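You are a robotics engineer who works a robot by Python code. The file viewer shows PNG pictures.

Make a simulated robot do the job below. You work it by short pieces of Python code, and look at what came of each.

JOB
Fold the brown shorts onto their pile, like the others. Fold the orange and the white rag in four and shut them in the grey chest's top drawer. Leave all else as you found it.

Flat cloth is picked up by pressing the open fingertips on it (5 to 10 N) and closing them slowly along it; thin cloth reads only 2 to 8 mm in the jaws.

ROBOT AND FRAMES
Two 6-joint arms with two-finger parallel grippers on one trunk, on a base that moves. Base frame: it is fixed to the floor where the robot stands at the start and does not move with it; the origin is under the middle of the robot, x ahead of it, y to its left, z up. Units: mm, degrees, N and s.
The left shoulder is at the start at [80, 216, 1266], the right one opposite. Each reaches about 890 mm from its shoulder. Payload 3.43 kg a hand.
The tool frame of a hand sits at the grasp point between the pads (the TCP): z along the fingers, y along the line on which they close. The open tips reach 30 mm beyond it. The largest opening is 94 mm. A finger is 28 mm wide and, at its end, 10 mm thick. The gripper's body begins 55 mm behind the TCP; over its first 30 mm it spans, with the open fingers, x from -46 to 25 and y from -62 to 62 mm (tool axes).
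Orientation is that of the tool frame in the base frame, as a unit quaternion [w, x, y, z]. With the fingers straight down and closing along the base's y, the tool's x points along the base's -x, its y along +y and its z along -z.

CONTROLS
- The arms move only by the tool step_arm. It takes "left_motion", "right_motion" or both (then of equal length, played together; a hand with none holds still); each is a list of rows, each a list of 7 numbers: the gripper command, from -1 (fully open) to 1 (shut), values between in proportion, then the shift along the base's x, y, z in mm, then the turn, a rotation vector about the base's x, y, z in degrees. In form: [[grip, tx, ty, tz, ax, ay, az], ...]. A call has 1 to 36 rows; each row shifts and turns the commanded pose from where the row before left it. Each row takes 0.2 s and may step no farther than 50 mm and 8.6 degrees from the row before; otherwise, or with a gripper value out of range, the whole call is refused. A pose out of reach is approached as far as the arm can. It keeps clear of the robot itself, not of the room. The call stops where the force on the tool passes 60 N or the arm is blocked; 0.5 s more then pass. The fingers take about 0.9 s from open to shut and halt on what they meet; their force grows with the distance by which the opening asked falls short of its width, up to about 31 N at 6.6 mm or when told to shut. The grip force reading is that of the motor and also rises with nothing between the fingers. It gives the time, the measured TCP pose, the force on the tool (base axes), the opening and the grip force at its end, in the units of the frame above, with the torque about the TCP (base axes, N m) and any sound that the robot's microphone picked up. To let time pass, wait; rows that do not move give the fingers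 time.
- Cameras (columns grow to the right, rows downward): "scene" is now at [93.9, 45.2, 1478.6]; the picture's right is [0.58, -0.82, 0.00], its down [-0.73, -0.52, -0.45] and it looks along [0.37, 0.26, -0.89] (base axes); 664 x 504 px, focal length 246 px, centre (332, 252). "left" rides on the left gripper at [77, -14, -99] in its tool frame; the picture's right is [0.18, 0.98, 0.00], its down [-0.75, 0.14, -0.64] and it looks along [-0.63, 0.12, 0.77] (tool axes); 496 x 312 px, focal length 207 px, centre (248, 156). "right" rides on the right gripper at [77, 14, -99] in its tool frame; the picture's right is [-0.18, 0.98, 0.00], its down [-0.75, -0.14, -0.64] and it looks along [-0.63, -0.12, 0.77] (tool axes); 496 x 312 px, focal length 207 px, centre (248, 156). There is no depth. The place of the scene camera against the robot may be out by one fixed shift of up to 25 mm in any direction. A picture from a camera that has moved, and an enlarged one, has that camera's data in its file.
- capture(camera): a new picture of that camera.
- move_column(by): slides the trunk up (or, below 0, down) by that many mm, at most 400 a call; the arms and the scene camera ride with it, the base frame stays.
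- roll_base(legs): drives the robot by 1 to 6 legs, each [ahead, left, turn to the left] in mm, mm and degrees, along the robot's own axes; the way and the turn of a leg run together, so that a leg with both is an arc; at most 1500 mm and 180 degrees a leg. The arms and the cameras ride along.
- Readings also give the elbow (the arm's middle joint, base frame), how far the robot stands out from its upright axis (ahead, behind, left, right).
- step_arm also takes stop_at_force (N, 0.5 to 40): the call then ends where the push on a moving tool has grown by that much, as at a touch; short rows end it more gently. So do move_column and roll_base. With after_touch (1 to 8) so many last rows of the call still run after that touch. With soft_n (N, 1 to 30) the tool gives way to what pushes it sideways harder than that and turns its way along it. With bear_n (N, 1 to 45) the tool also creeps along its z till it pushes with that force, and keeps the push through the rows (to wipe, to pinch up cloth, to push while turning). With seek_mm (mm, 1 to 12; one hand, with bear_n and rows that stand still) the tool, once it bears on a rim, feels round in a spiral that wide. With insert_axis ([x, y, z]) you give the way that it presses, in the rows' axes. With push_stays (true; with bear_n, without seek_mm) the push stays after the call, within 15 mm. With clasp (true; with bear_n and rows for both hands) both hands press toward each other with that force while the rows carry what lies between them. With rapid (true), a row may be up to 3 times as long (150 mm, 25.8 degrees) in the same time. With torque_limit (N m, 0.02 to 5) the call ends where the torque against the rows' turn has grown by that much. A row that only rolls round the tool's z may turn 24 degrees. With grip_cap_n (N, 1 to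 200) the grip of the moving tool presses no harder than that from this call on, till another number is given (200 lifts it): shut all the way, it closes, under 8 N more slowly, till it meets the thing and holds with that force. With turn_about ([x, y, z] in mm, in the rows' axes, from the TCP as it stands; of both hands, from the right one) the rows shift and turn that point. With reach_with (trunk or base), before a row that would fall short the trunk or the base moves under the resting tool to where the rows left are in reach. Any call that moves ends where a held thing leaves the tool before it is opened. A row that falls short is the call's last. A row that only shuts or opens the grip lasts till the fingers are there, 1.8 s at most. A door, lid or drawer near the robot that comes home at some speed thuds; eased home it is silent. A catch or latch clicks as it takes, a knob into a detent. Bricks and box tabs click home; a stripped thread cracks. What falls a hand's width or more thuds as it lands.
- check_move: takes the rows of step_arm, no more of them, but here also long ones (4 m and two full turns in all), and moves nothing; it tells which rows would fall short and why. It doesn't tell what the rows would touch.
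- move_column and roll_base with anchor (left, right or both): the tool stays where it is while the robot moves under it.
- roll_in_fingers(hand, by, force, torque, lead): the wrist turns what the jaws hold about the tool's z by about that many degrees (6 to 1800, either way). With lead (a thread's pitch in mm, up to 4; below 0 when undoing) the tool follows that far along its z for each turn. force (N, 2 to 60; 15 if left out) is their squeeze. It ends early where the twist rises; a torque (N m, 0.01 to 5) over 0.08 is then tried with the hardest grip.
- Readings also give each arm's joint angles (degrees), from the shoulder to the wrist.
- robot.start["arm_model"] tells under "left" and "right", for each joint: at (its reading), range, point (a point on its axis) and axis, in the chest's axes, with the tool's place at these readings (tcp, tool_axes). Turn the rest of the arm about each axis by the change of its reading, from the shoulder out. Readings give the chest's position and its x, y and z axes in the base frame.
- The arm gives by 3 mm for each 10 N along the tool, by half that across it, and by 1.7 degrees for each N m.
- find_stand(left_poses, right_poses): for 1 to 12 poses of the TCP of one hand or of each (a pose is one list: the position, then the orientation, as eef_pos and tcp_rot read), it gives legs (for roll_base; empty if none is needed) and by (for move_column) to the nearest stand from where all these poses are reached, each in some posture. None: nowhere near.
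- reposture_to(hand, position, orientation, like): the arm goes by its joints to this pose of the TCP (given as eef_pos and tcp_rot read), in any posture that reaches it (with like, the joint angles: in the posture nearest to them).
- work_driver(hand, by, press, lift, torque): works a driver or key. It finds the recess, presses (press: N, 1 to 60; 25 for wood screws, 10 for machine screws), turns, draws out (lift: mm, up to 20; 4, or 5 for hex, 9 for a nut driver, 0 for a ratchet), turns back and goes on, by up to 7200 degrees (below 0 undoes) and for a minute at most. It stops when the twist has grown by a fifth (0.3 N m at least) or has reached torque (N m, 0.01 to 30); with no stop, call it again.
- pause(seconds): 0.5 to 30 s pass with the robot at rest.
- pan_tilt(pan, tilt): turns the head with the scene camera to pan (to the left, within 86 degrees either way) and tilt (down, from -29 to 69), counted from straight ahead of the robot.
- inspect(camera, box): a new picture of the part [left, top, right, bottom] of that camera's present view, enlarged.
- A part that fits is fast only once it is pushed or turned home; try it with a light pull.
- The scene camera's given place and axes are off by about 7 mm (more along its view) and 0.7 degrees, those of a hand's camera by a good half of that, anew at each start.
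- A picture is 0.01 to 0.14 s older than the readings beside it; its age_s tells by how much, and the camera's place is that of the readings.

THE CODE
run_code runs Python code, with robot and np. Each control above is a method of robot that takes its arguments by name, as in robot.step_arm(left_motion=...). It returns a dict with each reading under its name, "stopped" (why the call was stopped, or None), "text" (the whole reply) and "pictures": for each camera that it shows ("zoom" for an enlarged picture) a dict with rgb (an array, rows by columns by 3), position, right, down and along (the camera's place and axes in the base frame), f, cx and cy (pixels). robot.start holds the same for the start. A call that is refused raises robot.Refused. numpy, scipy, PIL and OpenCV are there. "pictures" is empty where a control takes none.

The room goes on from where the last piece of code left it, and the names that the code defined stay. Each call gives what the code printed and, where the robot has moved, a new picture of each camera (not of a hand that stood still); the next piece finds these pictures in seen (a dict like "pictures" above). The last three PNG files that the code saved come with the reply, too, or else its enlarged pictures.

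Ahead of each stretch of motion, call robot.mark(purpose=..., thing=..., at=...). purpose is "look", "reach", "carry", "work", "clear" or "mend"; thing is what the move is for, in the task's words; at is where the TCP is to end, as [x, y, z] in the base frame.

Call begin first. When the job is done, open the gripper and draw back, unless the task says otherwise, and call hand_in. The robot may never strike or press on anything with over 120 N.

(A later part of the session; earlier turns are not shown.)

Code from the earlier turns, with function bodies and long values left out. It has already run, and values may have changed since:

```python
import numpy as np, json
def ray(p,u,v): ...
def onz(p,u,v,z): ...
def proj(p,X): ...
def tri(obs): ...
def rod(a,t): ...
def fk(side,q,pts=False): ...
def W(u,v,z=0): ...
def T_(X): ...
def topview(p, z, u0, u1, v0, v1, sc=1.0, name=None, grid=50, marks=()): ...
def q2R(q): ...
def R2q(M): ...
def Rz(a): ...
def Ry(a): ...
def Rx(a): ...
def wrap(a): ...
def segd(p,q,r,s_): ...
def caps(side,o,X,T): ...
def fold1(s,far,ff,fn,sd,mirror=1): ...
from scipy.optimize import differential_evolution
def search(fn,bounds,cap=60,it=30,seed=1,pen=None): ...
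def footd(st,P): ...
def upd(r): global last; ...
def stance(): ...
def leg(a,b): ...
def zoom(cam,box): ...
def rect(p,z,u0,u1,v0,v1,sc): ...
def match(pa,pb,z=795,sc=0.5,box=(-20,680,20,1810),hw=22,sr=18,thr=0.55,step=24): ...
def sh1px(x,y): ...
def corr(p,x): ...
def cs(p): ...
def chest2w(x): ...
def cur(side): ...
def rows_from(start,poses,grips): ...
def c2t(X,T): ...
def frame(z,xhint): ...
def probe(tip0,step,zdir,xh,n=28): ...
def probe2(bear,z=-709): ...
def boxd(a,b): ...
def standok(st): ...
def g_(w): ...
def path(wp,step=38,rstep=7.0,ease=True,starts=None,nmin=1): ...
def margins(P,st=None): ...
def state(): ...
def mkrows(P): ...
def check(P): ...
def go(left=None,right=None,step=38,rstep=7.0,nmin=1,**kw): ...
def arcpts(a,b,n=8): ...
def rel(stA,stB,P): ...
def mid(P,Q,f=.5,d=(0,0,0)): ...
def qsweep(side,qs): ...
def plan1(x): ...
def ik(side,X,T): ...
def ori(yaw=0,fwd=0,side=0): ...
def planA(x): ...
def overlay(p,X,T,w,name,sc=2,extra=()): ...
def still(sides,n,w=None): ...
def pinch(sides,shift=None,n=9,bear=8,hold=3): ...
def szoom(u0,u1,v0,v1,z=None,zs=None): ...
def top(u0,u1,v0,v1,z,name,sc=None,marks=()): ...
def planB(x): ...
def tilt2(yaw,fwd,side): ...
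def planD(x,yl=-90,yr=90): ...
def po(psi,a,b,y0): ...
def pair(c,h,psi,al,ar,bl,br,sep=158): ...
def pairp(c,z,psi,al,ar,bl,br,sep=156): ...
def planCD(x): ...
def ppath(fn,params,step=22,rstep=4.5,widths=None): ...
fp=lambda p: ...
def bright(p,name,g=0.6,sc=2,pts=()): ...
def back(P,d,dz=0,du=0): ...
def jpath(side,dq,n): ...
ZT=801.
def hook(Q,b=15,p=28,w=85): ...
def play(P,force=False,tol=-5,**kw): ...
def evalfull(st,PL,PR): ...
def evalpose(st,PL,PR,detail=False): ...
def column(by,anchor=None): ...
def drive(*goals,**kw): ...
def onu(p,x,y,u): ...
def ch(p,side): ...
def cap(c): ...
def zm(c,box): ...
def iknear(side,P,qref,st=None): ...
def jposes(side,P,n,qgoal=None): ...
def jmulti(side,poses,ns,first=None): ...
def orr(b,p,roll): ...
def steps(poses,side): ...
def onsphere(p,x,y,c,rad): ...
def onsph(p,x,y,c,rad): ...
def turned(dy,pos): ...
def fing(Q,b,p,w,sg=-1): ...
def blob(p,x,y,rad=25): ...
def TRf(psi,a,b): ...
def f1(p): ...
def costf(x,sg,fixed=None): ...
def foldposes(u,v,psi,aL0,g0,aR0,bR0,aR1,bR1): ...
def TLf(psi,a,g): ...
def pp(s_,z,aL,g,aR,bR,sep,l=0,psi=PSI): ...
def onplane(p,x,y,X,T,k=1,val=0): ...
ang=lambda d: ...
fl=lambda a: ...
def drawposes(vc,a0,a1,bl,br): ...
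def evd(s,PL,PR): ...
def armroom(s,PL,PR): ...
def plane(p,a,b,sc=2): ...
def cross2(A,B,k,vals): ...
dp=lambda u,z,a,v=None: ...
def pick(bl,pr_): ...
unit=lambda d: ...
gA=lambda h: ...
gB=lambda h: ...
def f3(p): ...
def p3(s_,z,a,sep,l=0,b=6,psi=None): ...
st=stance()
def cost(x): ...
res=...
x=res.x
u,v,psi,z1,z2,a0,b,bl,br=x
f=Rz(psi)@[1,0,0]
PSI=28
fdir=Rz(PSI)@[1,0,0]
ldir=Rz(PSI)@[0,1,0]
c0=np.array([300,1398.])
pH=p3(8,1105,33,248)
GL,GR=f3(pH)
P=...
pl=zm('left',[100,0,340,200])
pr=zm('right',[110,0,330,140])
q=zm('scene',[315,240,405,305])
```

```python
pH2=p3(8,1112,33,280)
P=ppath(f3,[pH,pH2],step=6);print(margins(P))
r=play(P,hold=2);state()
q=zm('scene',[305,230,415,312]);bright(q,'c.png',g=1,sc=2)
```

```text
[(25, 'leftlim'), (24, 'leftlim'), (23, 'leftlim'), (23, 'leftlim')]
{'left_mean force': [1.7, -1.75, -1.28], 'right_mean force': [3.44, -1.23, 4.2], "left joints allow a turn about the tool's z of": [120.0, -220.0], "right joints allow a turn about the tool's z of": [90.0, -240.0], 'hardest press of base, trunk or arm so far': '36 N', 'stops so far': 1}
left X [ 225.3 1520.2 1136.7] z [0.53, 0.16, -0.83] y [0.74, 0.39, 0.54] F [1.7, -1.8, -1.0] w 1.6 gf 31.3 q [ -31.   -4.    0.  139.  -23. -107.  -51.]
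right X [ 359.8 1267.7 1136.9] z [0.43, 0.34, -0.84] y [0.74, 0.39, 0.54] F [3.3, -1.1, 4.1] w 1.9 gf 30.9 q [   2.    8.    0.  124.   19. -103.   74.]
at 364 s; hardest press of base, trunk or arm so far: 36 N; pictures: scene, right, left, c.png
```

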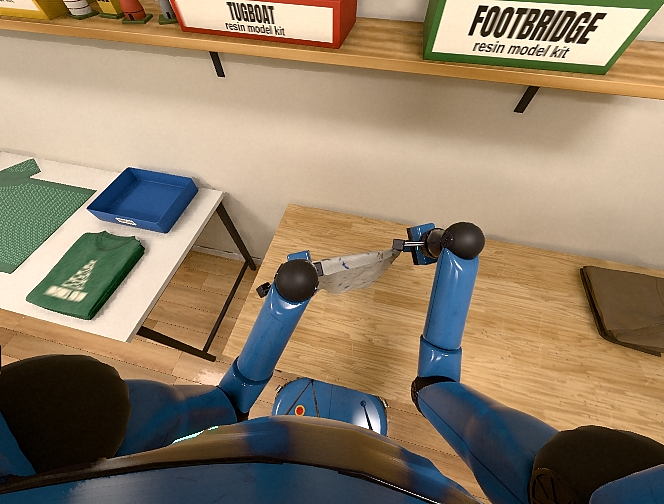

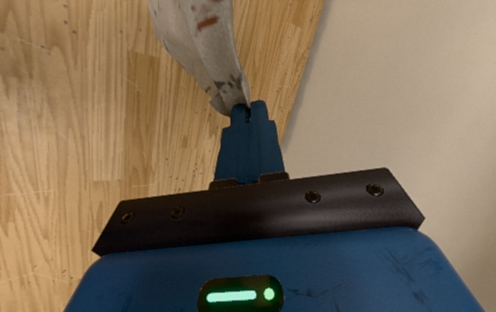

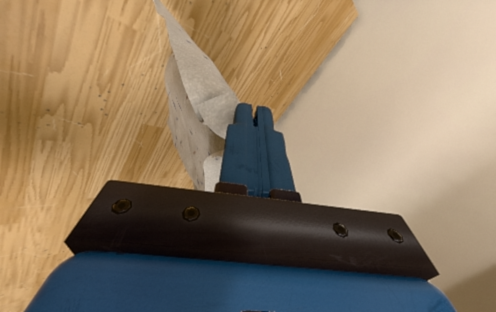

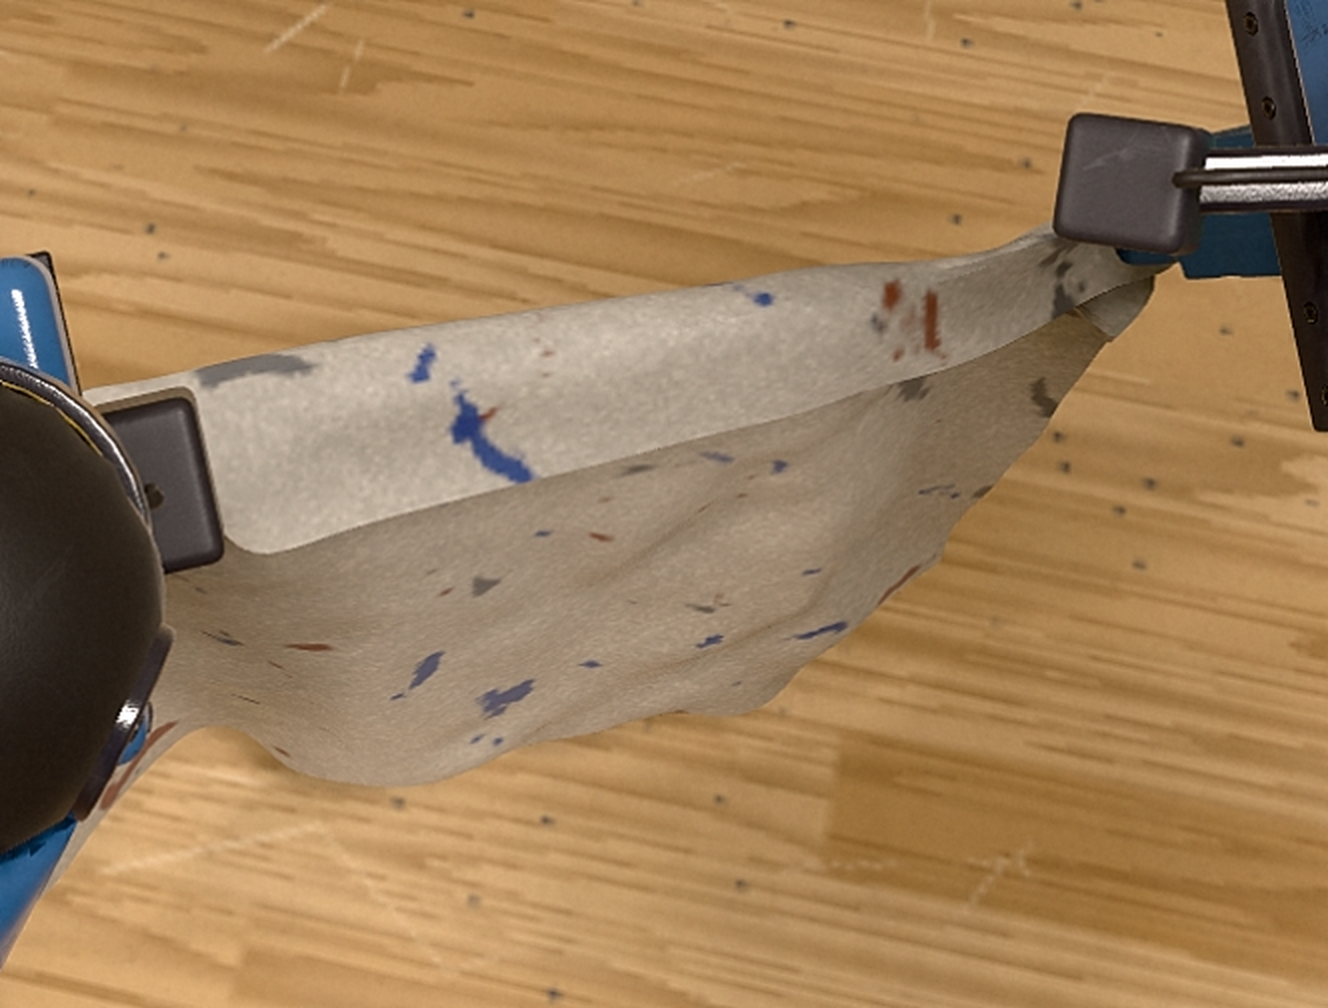

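```python
pl=zm('left',[120,0,320,200]);pr=zm('right',[110,0,330,140]);bright(pl,'a.png',g=.8,sc=3);bright(pr,'b.png',g=.8,sc=2)
q2=zm('scene',[270,255,350,335]);bright(q2,'c.png',g=1,sc=1)
```

```text
at 365 s; hardest press of base, trunk or arm so far: 36 N; pictures: a.png, b.png, c.png
```

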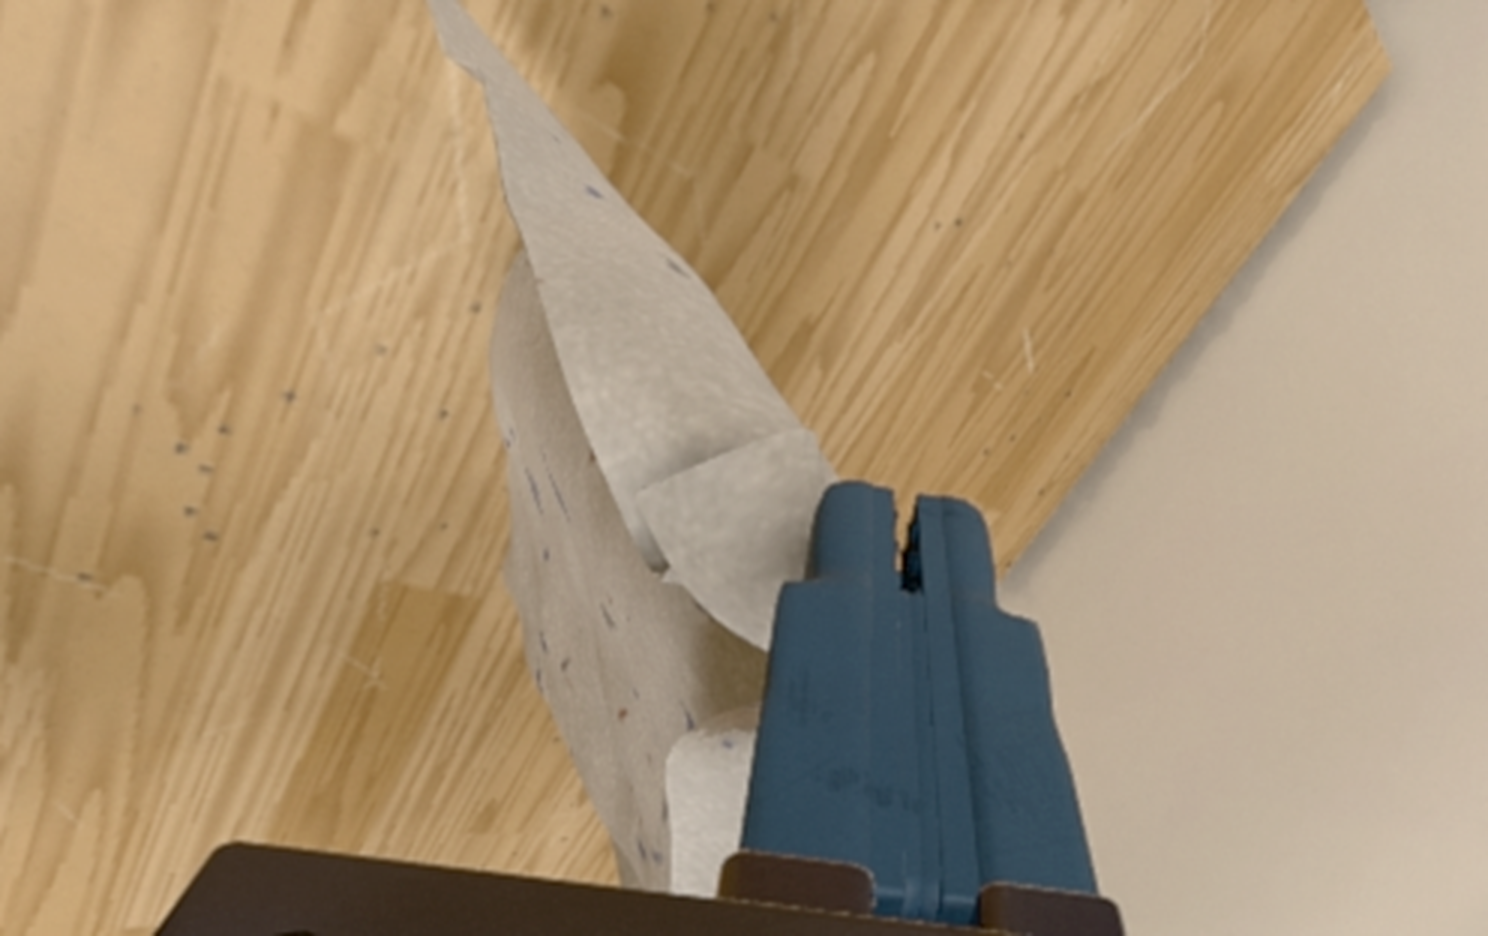

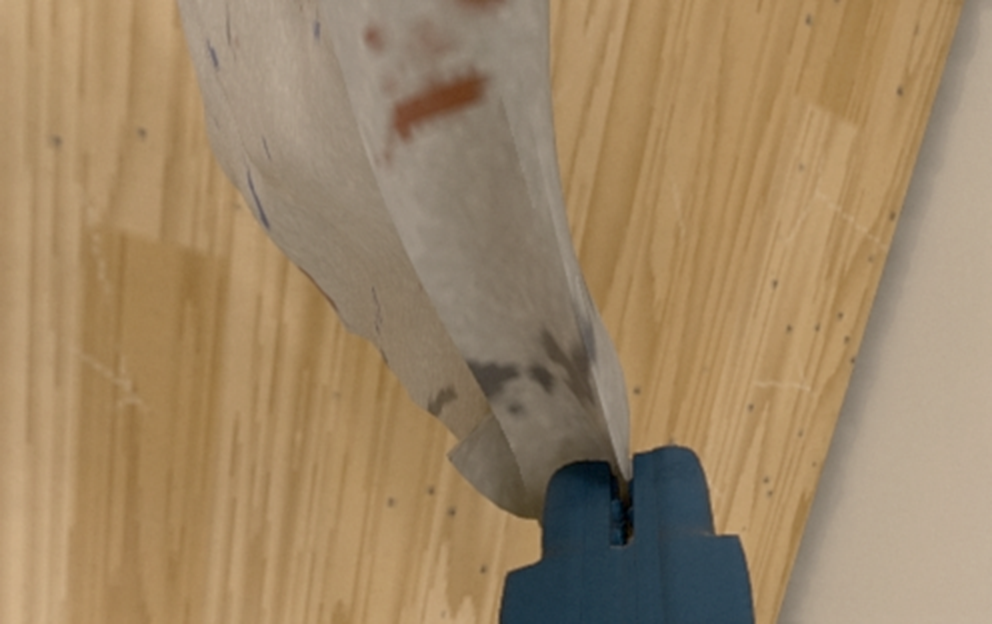

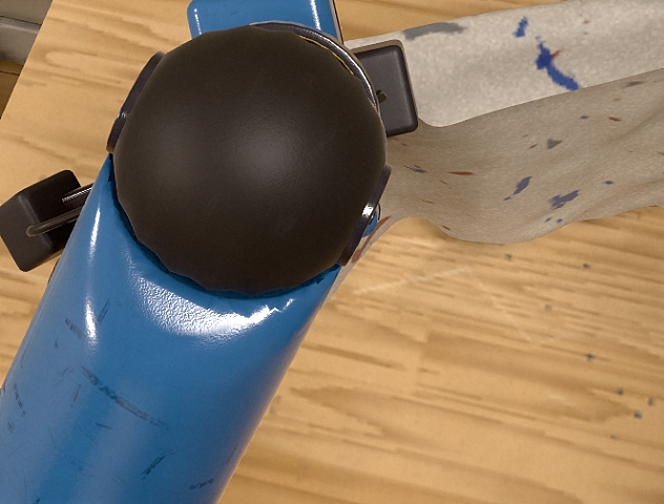

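```python
pH3=p3(8,1118,33,299)
P=ppath(f3,[pH2,pH3],step=4.5);print(margins(P))
r=play(P,hold=2);state()
q=zm('scene',[300,228,416,315]);bright(q,'c.png',g=1,sc=2)
pl=zm('left',[120,0,320,200]);bright(pl,'a.png',g=.8,sc=2)
```

```text
[(22, 'leftlim'), (21, 'leftlim'), (20, 'leftlim'), (20, 'leftlim')]
{'left_mean force': [4.41, -6.95, -0.89], 'right_mean force': [-0.07, 3.87, 3.56], "left joints allow a turn about the tool's z of": [120.0, -220.0], "right joints allow a turn about the tool's z of": [100.0, -240.0], 'hardest press of base, trunk or arm so far': '36 N', 'stops so far': 1}
left X [ 222.1 1527.4 1143.3] z [0.53, 0.16, -0.83] y [0.74, 0.39, 0.55] F [4.4, -7.0, -1.0] w 1.6 gf 30.7 q [ -30.   -4.    0.  140.  -22. -108.  -52.]
right X [ 363.2 1261.1 1143. ] z [0.43, 0.35, -0.84] y [0.74, 0.4, 0.54] F [-0.2, 4.2, 3.6] w 1.9 gf 30.4 q [   3.    9.    0.  124.   20. -105.   73.]
at 367 s; hardest press of base, trunk or arm so far: 36 N; pictures: scene, right, left, c.png, a.png
```

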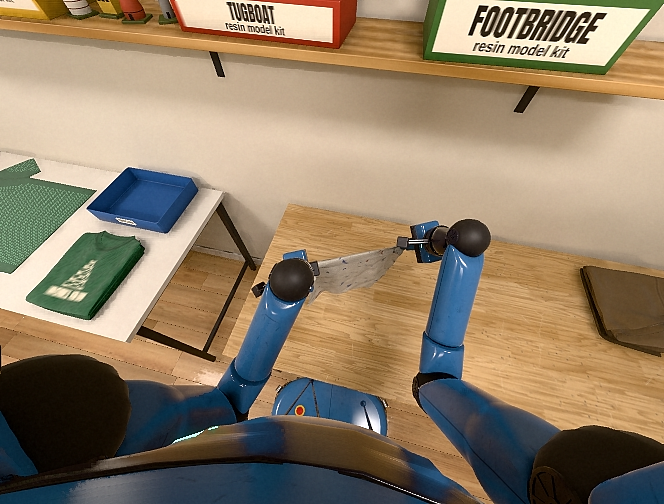

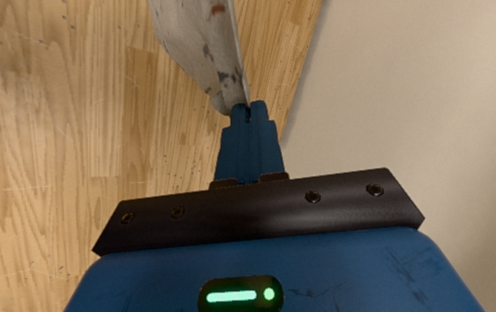

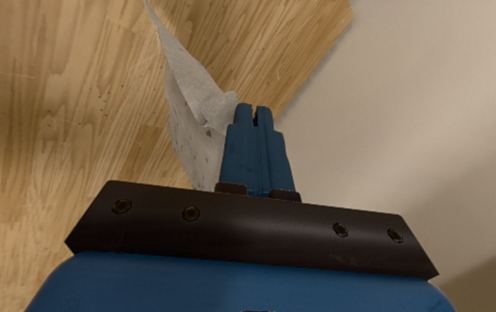

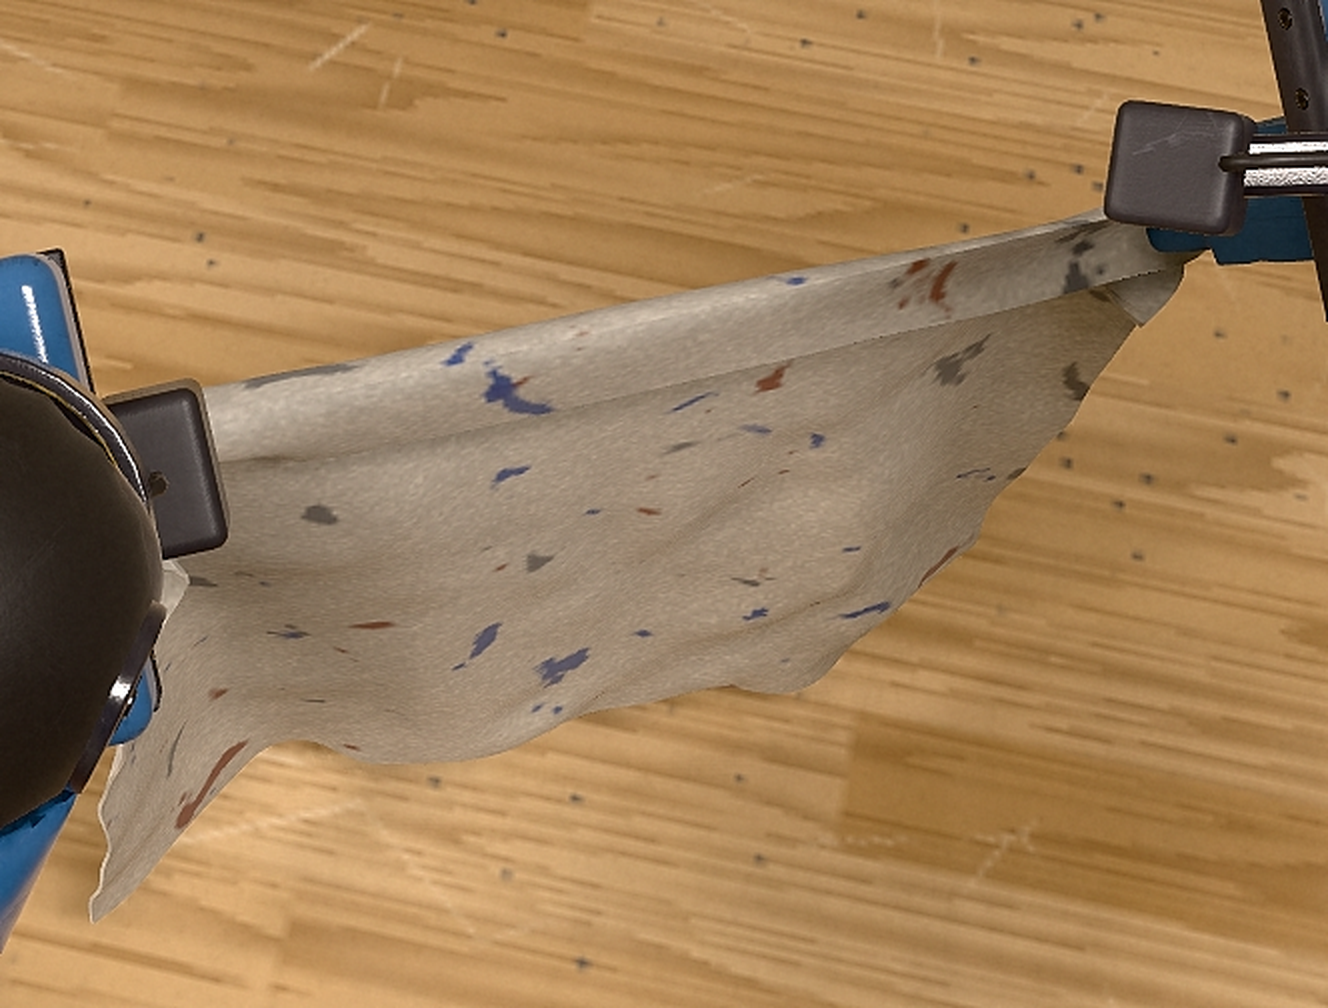

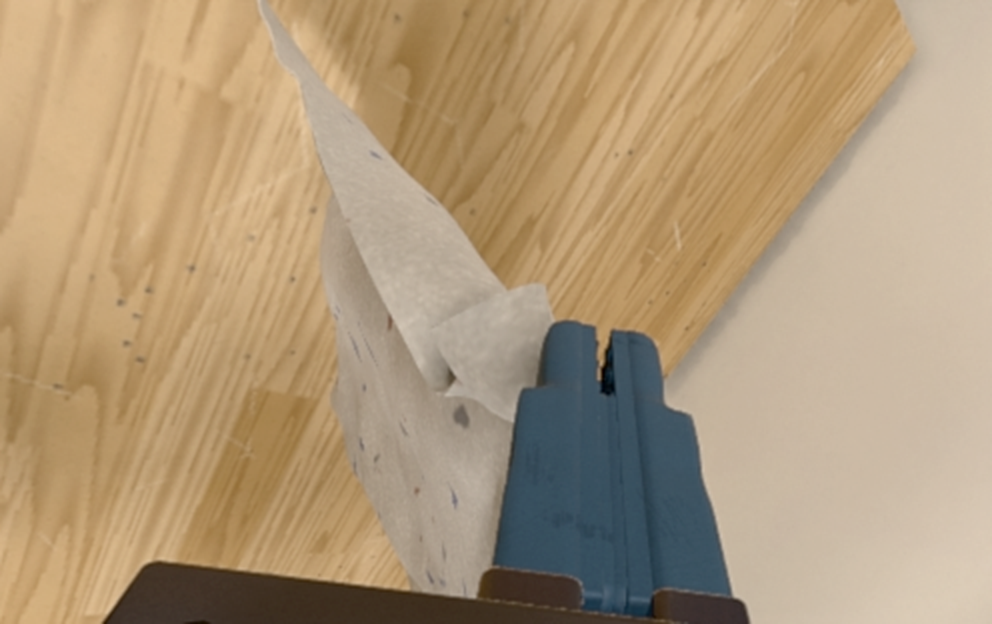

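```python
c3=np.r_[c0,0]
fl=lambda a:(round((a-c3)@fdir),round((a-c3)@ldir),round(a[2]))
for z in (815,840,865): print(z,[fl(T_(onz(q,x/2,y/2,z))) for x,y in((92,922),(290,742),(430,765),(700,688),(810,690),(975,540))])
pr=zm('right',[100,0,300,126]);bright(pr,'b.png',g=.8,sc=2)
pl2=zm('left',[110,0,270,100]);bright(pl2,'a.png',g=.8,sc=2)
print(fl(cur('left')[0]+30*cur('left')[1][:,2]),fl(cur('right')[0]+30*cur('right')[1][:,2]))
o_=tri([(q,92/2,922/2),(pl,262/2,2/2)]);print(fl(T_(o_[0])),o_[1])
```

```text
815 [(2, 168, 815), (46, 91, 815), (26, 47, 815), (29, -50, 815), (19, -86, 815), (58, -162, 815)]
840 [(-7, 168, 840), (36, 93, 840), (16, 50, 840), (20, -44, 840), (10, -79, 840), (48, -153, 840)]
865 [(-16, 168, 865), (26, 95, 865), (7, 53, 865), (10, -38, 865), (0, -72, 865), (37, -144, 865)]
(8, 147, 1118) (8, -147, 1118)
(-7, 163, 863) [array([  4.6, -14.6]), array([-11.7,  -8.8])]
at 367 s; hardest press of base, trunk or arm so far: 36 N; pictures: b.png, a.png
```

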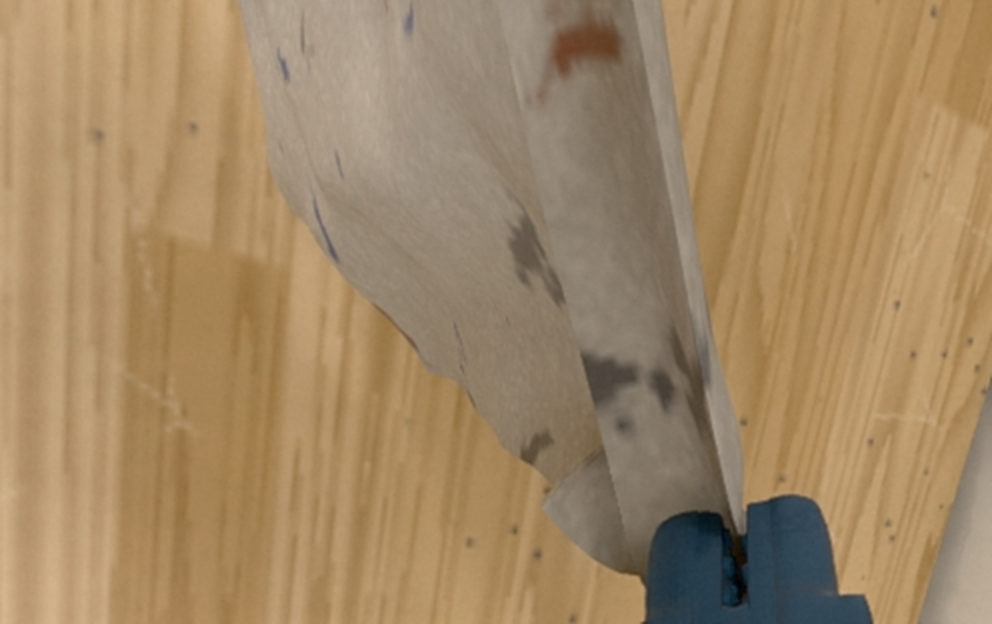

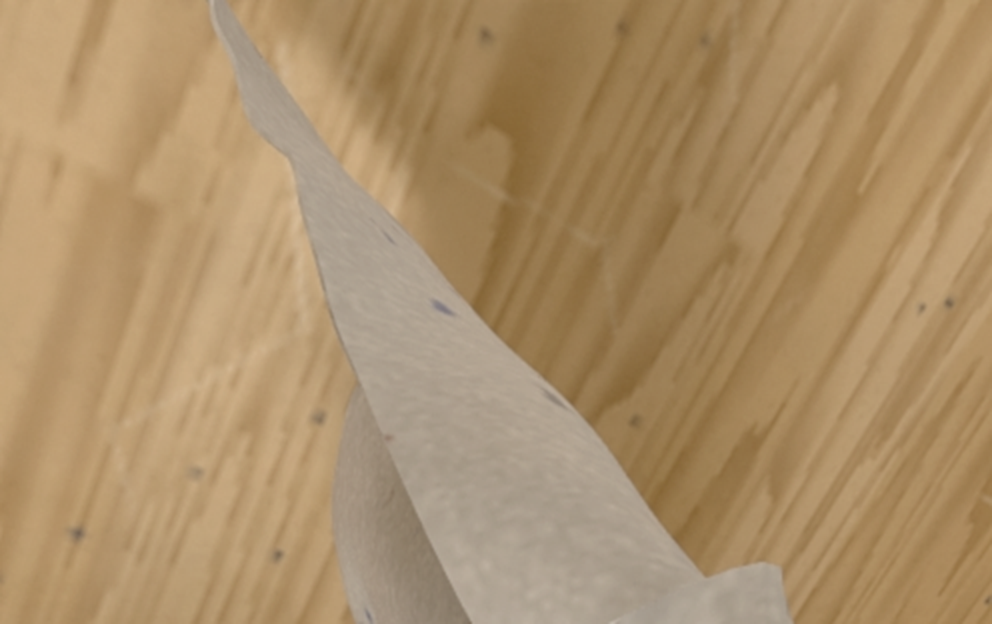

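```python
prm=[p3(8,1118,33,296),p3(-12,1105,33,290),p3(24,1085,29,290),p3(88,1035,22,290),p3(188,943,12,290)]
P=ppath(f3,prm,step=15);print(len(P['left'][0]),margins(P))
robot.mark(purpose='work',thing='white rag',at=list(W(*P['right'][0][-1][0])))
r=play(P,hold=1);state()
q=zm('scene',[265,205,415,320]);bright(q,'a.png',g=1,sc=2)
```

```text
21 [(19, 'leftlim'), (15, 'leftbody'), (19, 'leftbody'), (28, 'leftlim'), (29, 'leftlim'), (31, 'leftlim'), (33, 'leftlim'), (36, 'leftlim'), (38, 'leftlim'), (41, 'leftlim'), (44, 'leftlim'), (47, 'leftlim'), (50, 'leftlim'), (53, 'leftlim'), (56, 'leftlim'), (59, 'leftlim'), (63, 'leftlim'), (57, 'rightlim'), (41, 'rightlim'), (25, 'rightlim'), (17, 'rightlim')]
{"left joints allow a turn about the tool's z of": [100.0, -230.0], "right joints allow a turn about the tool's z of": [90.0, -240.0], 'hardest press of base, trunk or arm so far': '36 N', 'stops so far': 1}
left X [ 391.2 1614.5  973. ] z [0.23, 0.01, -0.97] y [0.86, 0.46, 0.21] F [3.3, -3.1, 0.3] w 1.6 gf 31.0 q [ -5.  18.   0.  84.  -0. -89. -64.]
right X [ 530.7 1351.9  973.2] z [0.14, 0.19, -0.97] y [0.86, 0.46, 0.21] F [2.3, 0.6, 3.7] w 1.9 gf 31.3 q [ -8.  45.   0.  39.   9. -73.  73.]
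at 372 s; hardest press of base, trunk or arm so far: 36 N; pictures: scene, right, left, a.png
```

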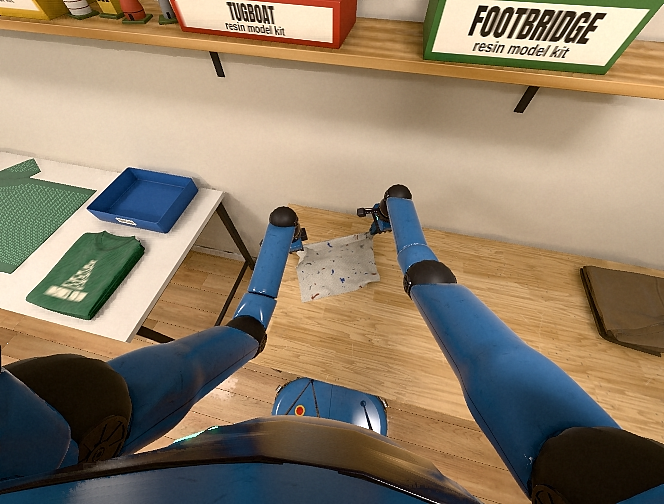

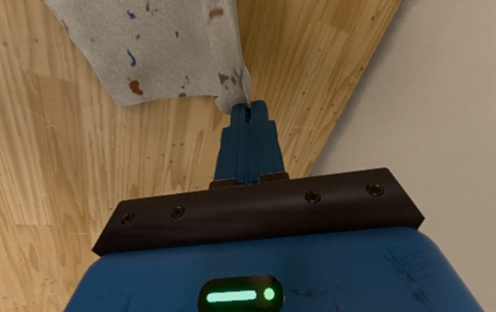

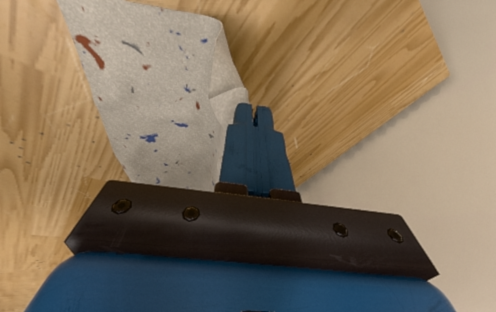

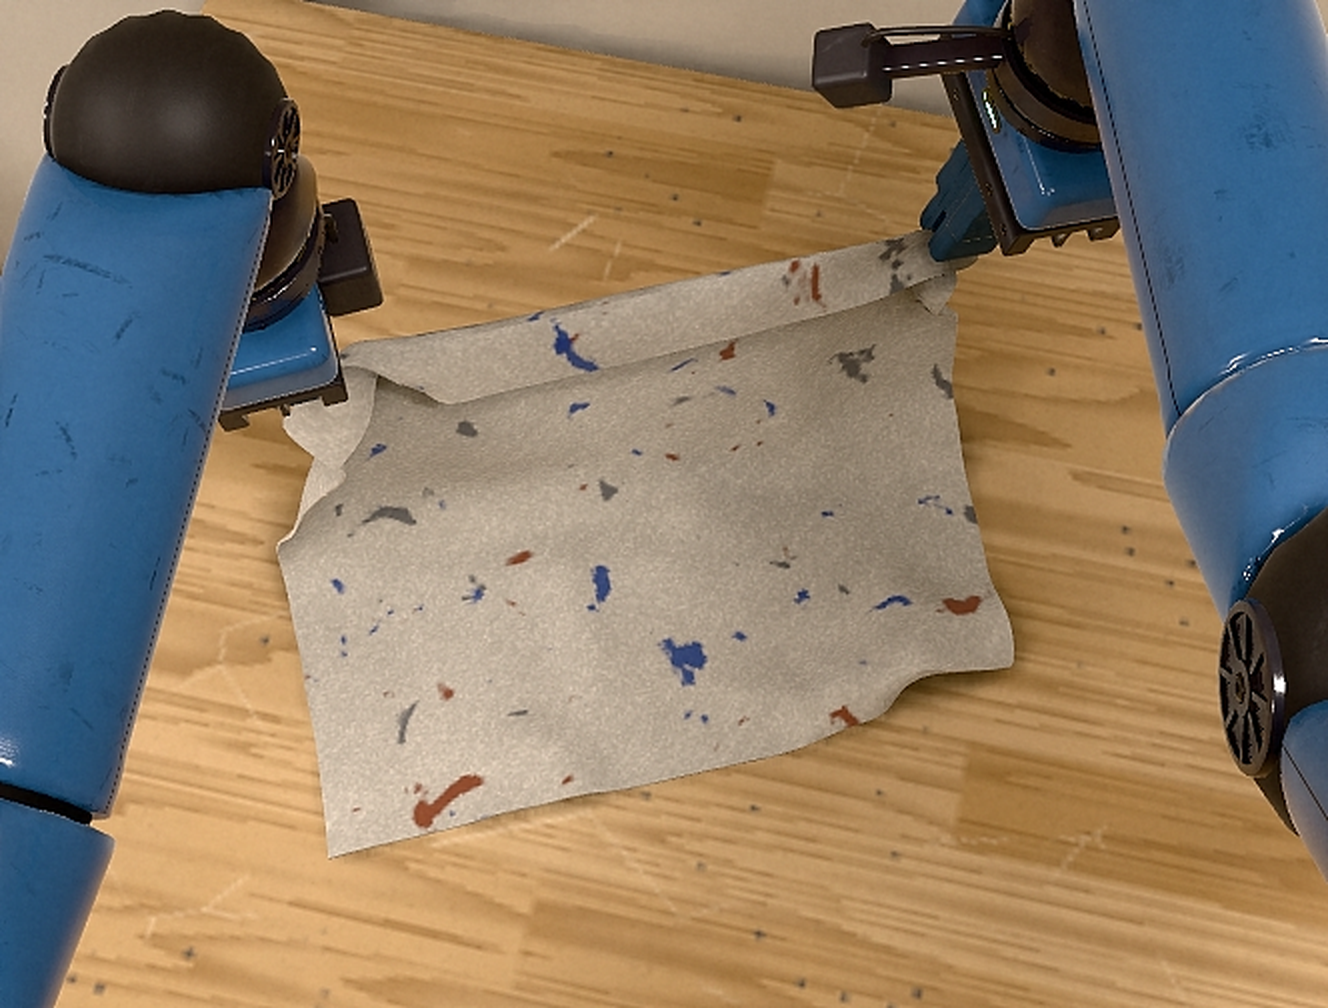

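```python
print([fl(T_(onz(q,x/2,y/2,z))) for x,y,z in((329,857,804),(600,793,804),(880,715,804),(1012,665,808),(990,570,804),(300,660,804))])
q2=zm('scene',[355,262,392,292]);bright(q2,'a.png',g=1,sc=1)
pr=zm('right',[60,30,220,130]);bright(pr,'b.png',g=.7,sc=2)
pl=zm('left',[150,0,310,150]);bright(pl,'c.png',g=.8,sc=2)
```

```text
[(32, 187, 804), (30, 65, 804), (34, -67, 804), (41, -133, 808), (91, -142, 804), (128, 182, 804)]
at 372 s; hardest press of base, trunk or arm so far: 36 N; pictures: a.png, b.png, c.png
```

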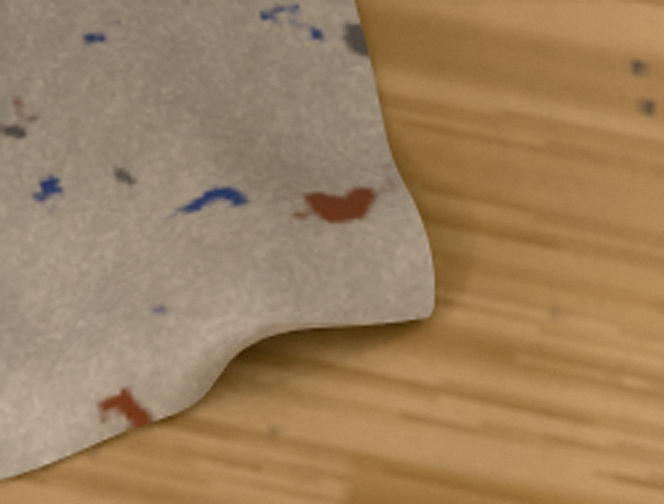

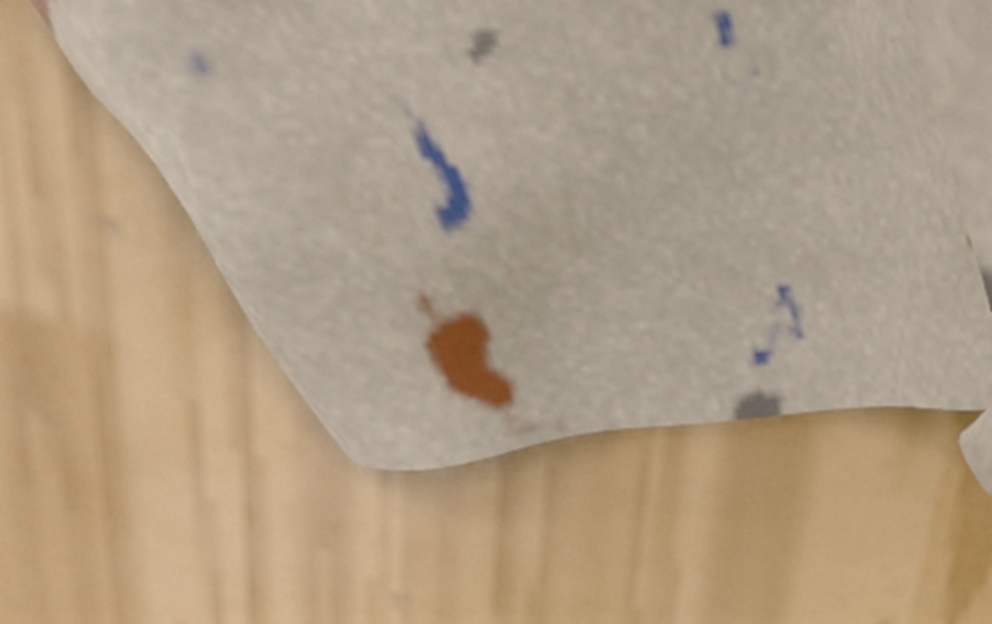

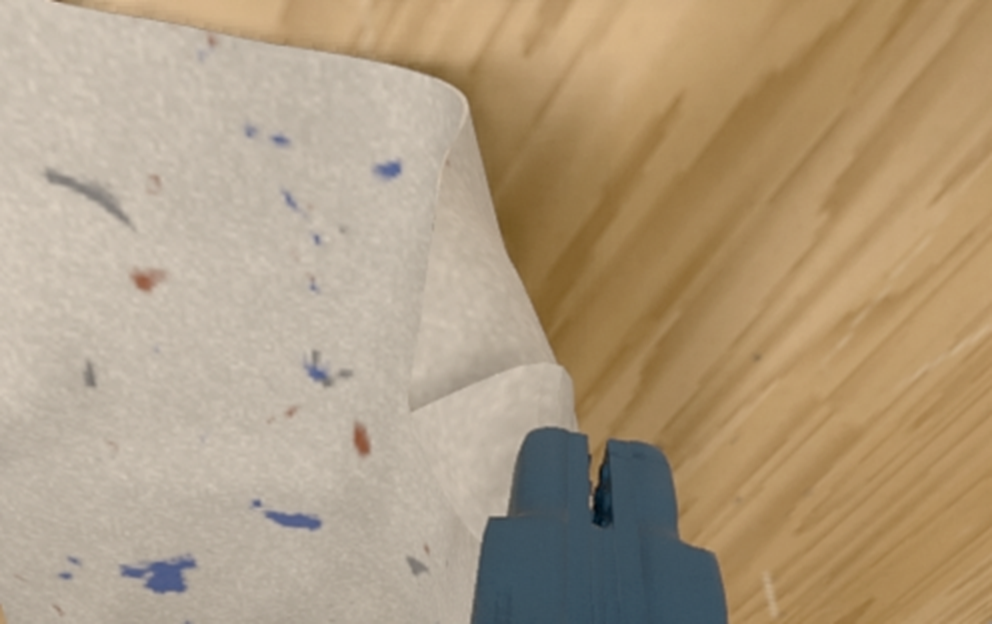

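```python
prm=[p3(188,943,12,289),p3(150,916,8,288),p3(106,884,3,288),p3(72,857,-2,288)]
P=ppath(f3,prm,step=14);print(len(P['left'][0]),margins(P))
robot.mark(purpose='work',thing='white rag',at=list(W(*P['right'][0][-1][0])))
r=play(P,hold=1);state()
q=zm('scene',[275,225,405,325]);bright(q,'a.png',g=1,sc=2)
pr=zm('right',[100,0,340,160]);bright(pr,'b.png',g=.7,sc=2)
pl=zm('left',[110,0,350,170]);bright(pl,'c.png',g=.8,sc=2)
```

```text
11 [(18, 'rightlim'), (20, 'rightlim'), (23, 'rightlim'), (24, 'rightlim'), (26, 'rightlim'), (27, 'rightlim'), (28, 'rightlim'), (28, 'rightlim'), (27, 'rightlim'), (25, 'rightlim'), (24, 'rightlim')]
{"left joints allow a turn about the tool's z of": [110.0, -230.0], "right joints allow a turn about the tool's z of": [90.0, -240.0], 'hardest press of base, trunk or arm so far': '36 N', 'stops so far': 1}
left X [ 294.8 1562.7  885.9] z [0.01, -0.11, -0.99] y [0.88, 0.47, -0.04] F [3.3, -1.5, 0.5] w 1.6 gf 31.1 q [ -8.  10.   0.  81.   6. -90. -60.]
right X [ 433.6 1301.6  886.5] z [-0.08, 0.08, -0.99] y [0.88, 0.47, -0.03] F [1.9, -0.3, 4.6] w 1.9 gf 30.7 q [ -6.  34.   0.  43.   5. -81.  74.]
at 374 s; hardest press of base, trunk or arm so far: 36 N; pictures: scene, right, left, a.png, b.png, c.png
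```

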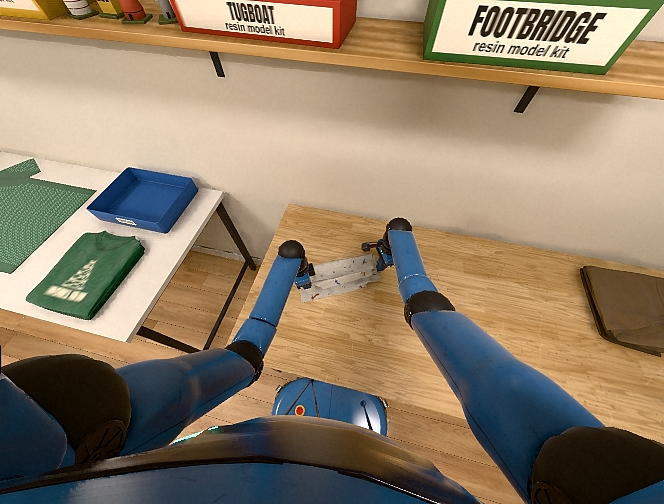

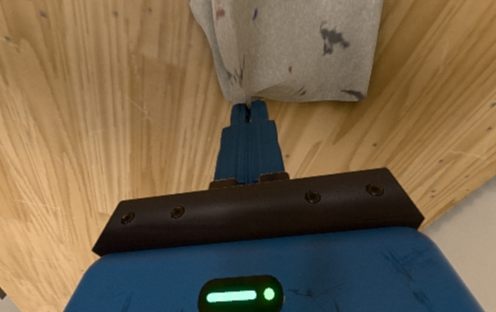

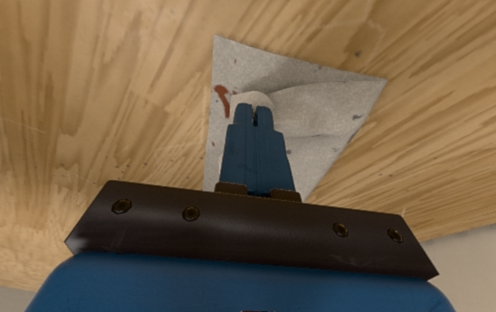

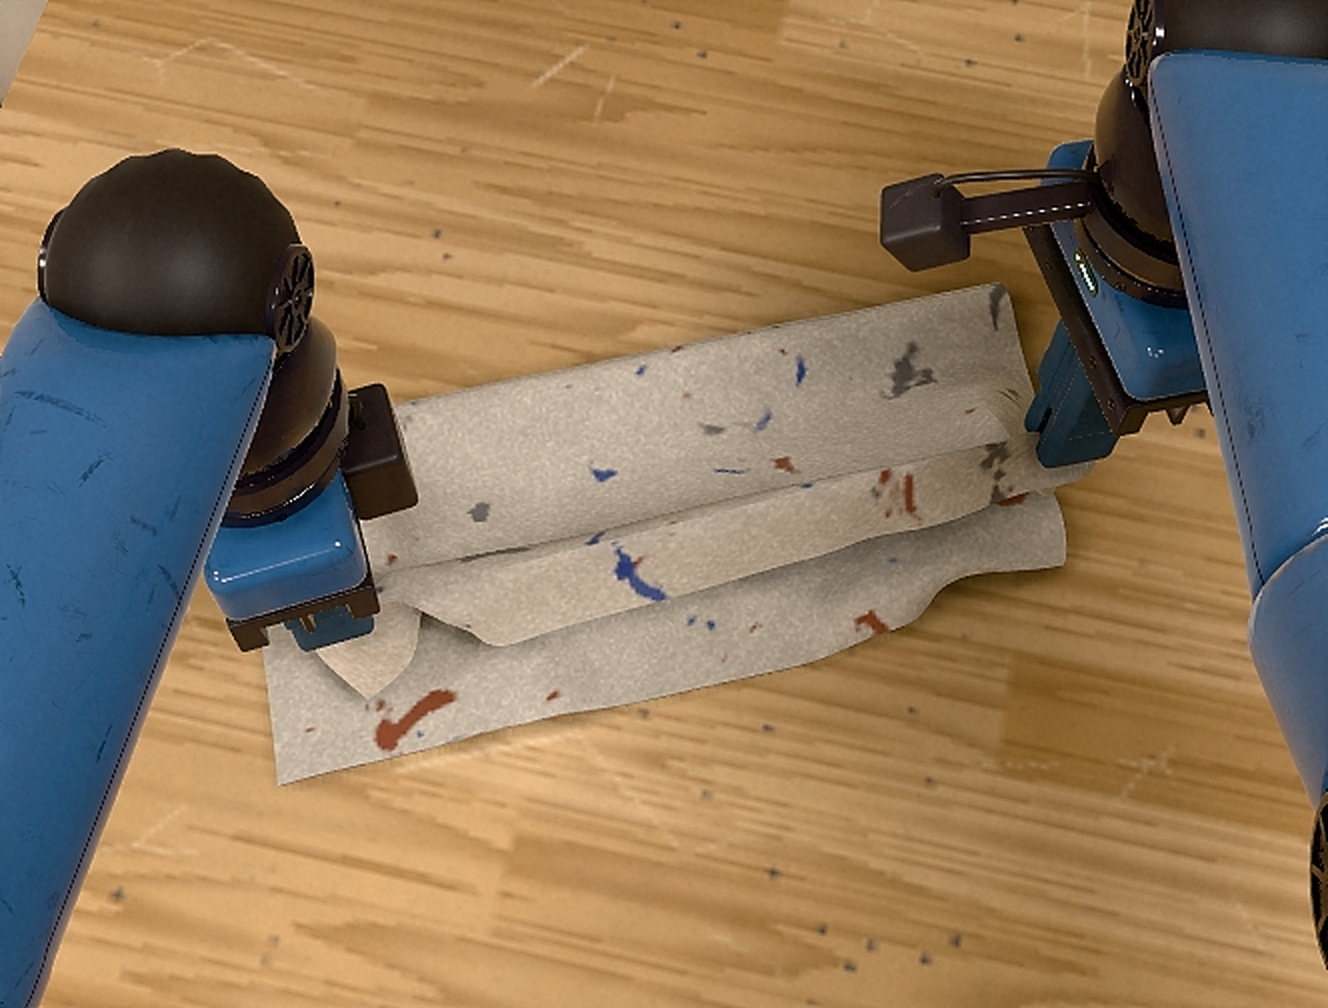

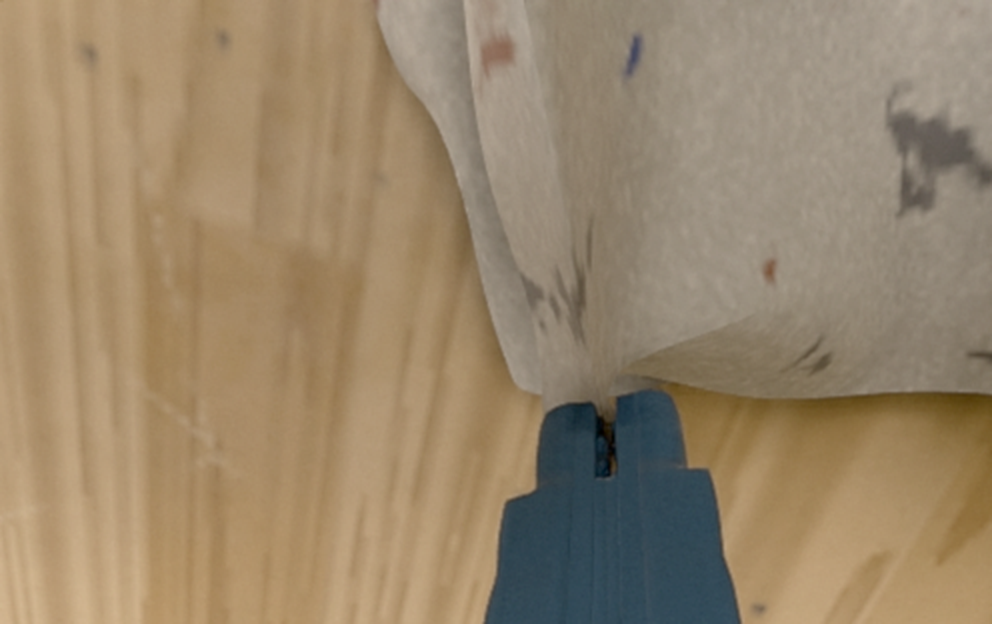

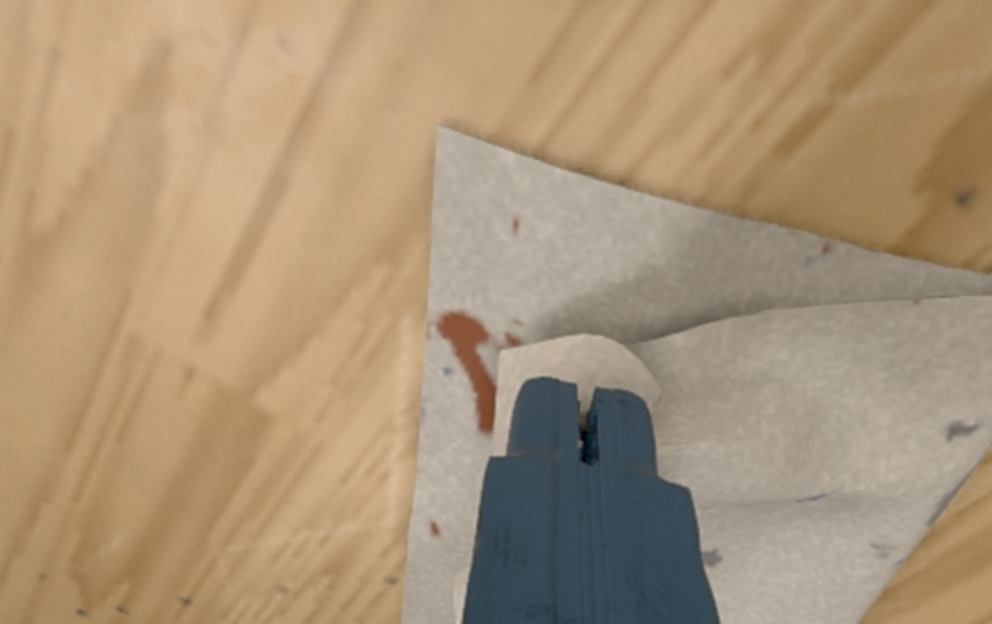

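```python
print('fold',[fl(T_(onz(q,x/2,y/2,z))) for x,y,z in((1003,283,810),(700,345,810),(410,403,810))],fl(T_(onz(cap('left'),388,80,808))))
print('free',[fl(T_(onz(q,x/2,y/2,z))) for x,y,z in((279,785,804),(620,706,804),(1064,565,810))])
o_=tri([(q,372/2,698/2),(pl,500/2,350/2)]);print('corner A',fl(T_(o_[0])),o_[1])
for z in (825,835,845): print(z,[fl(T_(onz(q,x/2,y/2,z))) for x,y in((500,645),(665,598),(900,525),(1090,470))])
print('ridge',[fl(T_(onz(q,x/2,y/2,855))) for x,y in((500,552),(800,485),(990,443))])
q2=zm('scene',[362,258,392,288]);bright(q2,'a.png',g=.8,sc=1)
```

```text
fold [(170, -153, 810), (173, -20, 810), (177, 103, 810)] (177, 178, 808)
free [(31, 187, 804), (29, 54, 804), (39, -132, 810)]
corner A (51, 145, 821) [array([ 0.9, -2.1]), array([-2.3, -3.2])]
825 [(57, 94, 825), (60, 28, 825), (66, -70, 825), (70, -152, 825)]
835 [(53, 95, 835), (55, 29, 835), (62, -68, 835), (65, -148, 835)]
845 [(48, 96, 845), (51, 31, 845), (57, -65, 845), (61, -145, 845)]
ridge [(81, 87, 855), (79, -31, 855), (78, -108, 855)]
at 374 s; hardest press of base, trunk or arm so far: 36 N; pictures: a.png
```

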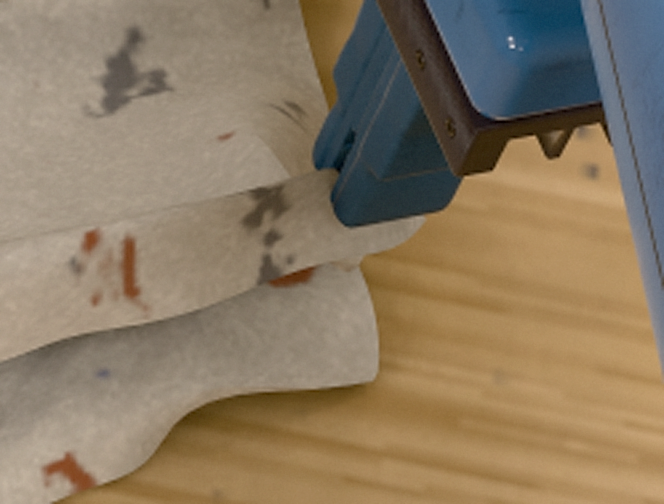

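```python
prm=[p3(72,857,-2,288),p3(63,839,-4,287,17),p3(63,825,-4,287,15),p3(64,814,-4,287,9)]
P=ppath(f3,prm,step=9);print(len(P['left'][0]),margins(P))
robot.mark(purpose='work',thing='white rag',at=list(W(*P['right'][0][-1][0])))
r=play(P,hold=1);state()
q=zm('scene',[275,225,405,325]);bright(q,'a.png',g=1,sc=2)
pr=zm('right',[100,0,340,160]);bright(pr,'b.png',g=.7,sc=2)
pl=zm('left',[150,0,390,170]);bright(pl,'c.png',g=.8,sc=2)
```

```text
7 [(24, 'rightlim'), (22, 'rightlim'), (19, 'rightlim'), (15, 'rightlim'), (9, 'rightlim'), (3, 'rightlim'), (-44, 'rightreach')]
NOT RUN, model margins: [(24, 'rightlim'), (22, 'rightlim'), (19, 'rightlim'), (15, 'rightlim'), (9, 'rightlim'), (3, 'rightlim'), (-44, 'rightreach')]
Traceback (most recent call last):
  File "code177", line 4, in <module>
    r=play(P,hold=1);state()
  File "code67", line 6, in play
    if bad and not force: print('NOT RUN, model margins:',ms);raise RuntimeError('margin')
                                                              ^^^^^^^^^^^^^^^^^^^^^^^^^^^^
RuntimeError: margin
at 374 s; hardest press of base, trunk or arm so far: 36 N; pictures: none, as the robot has not moved
```

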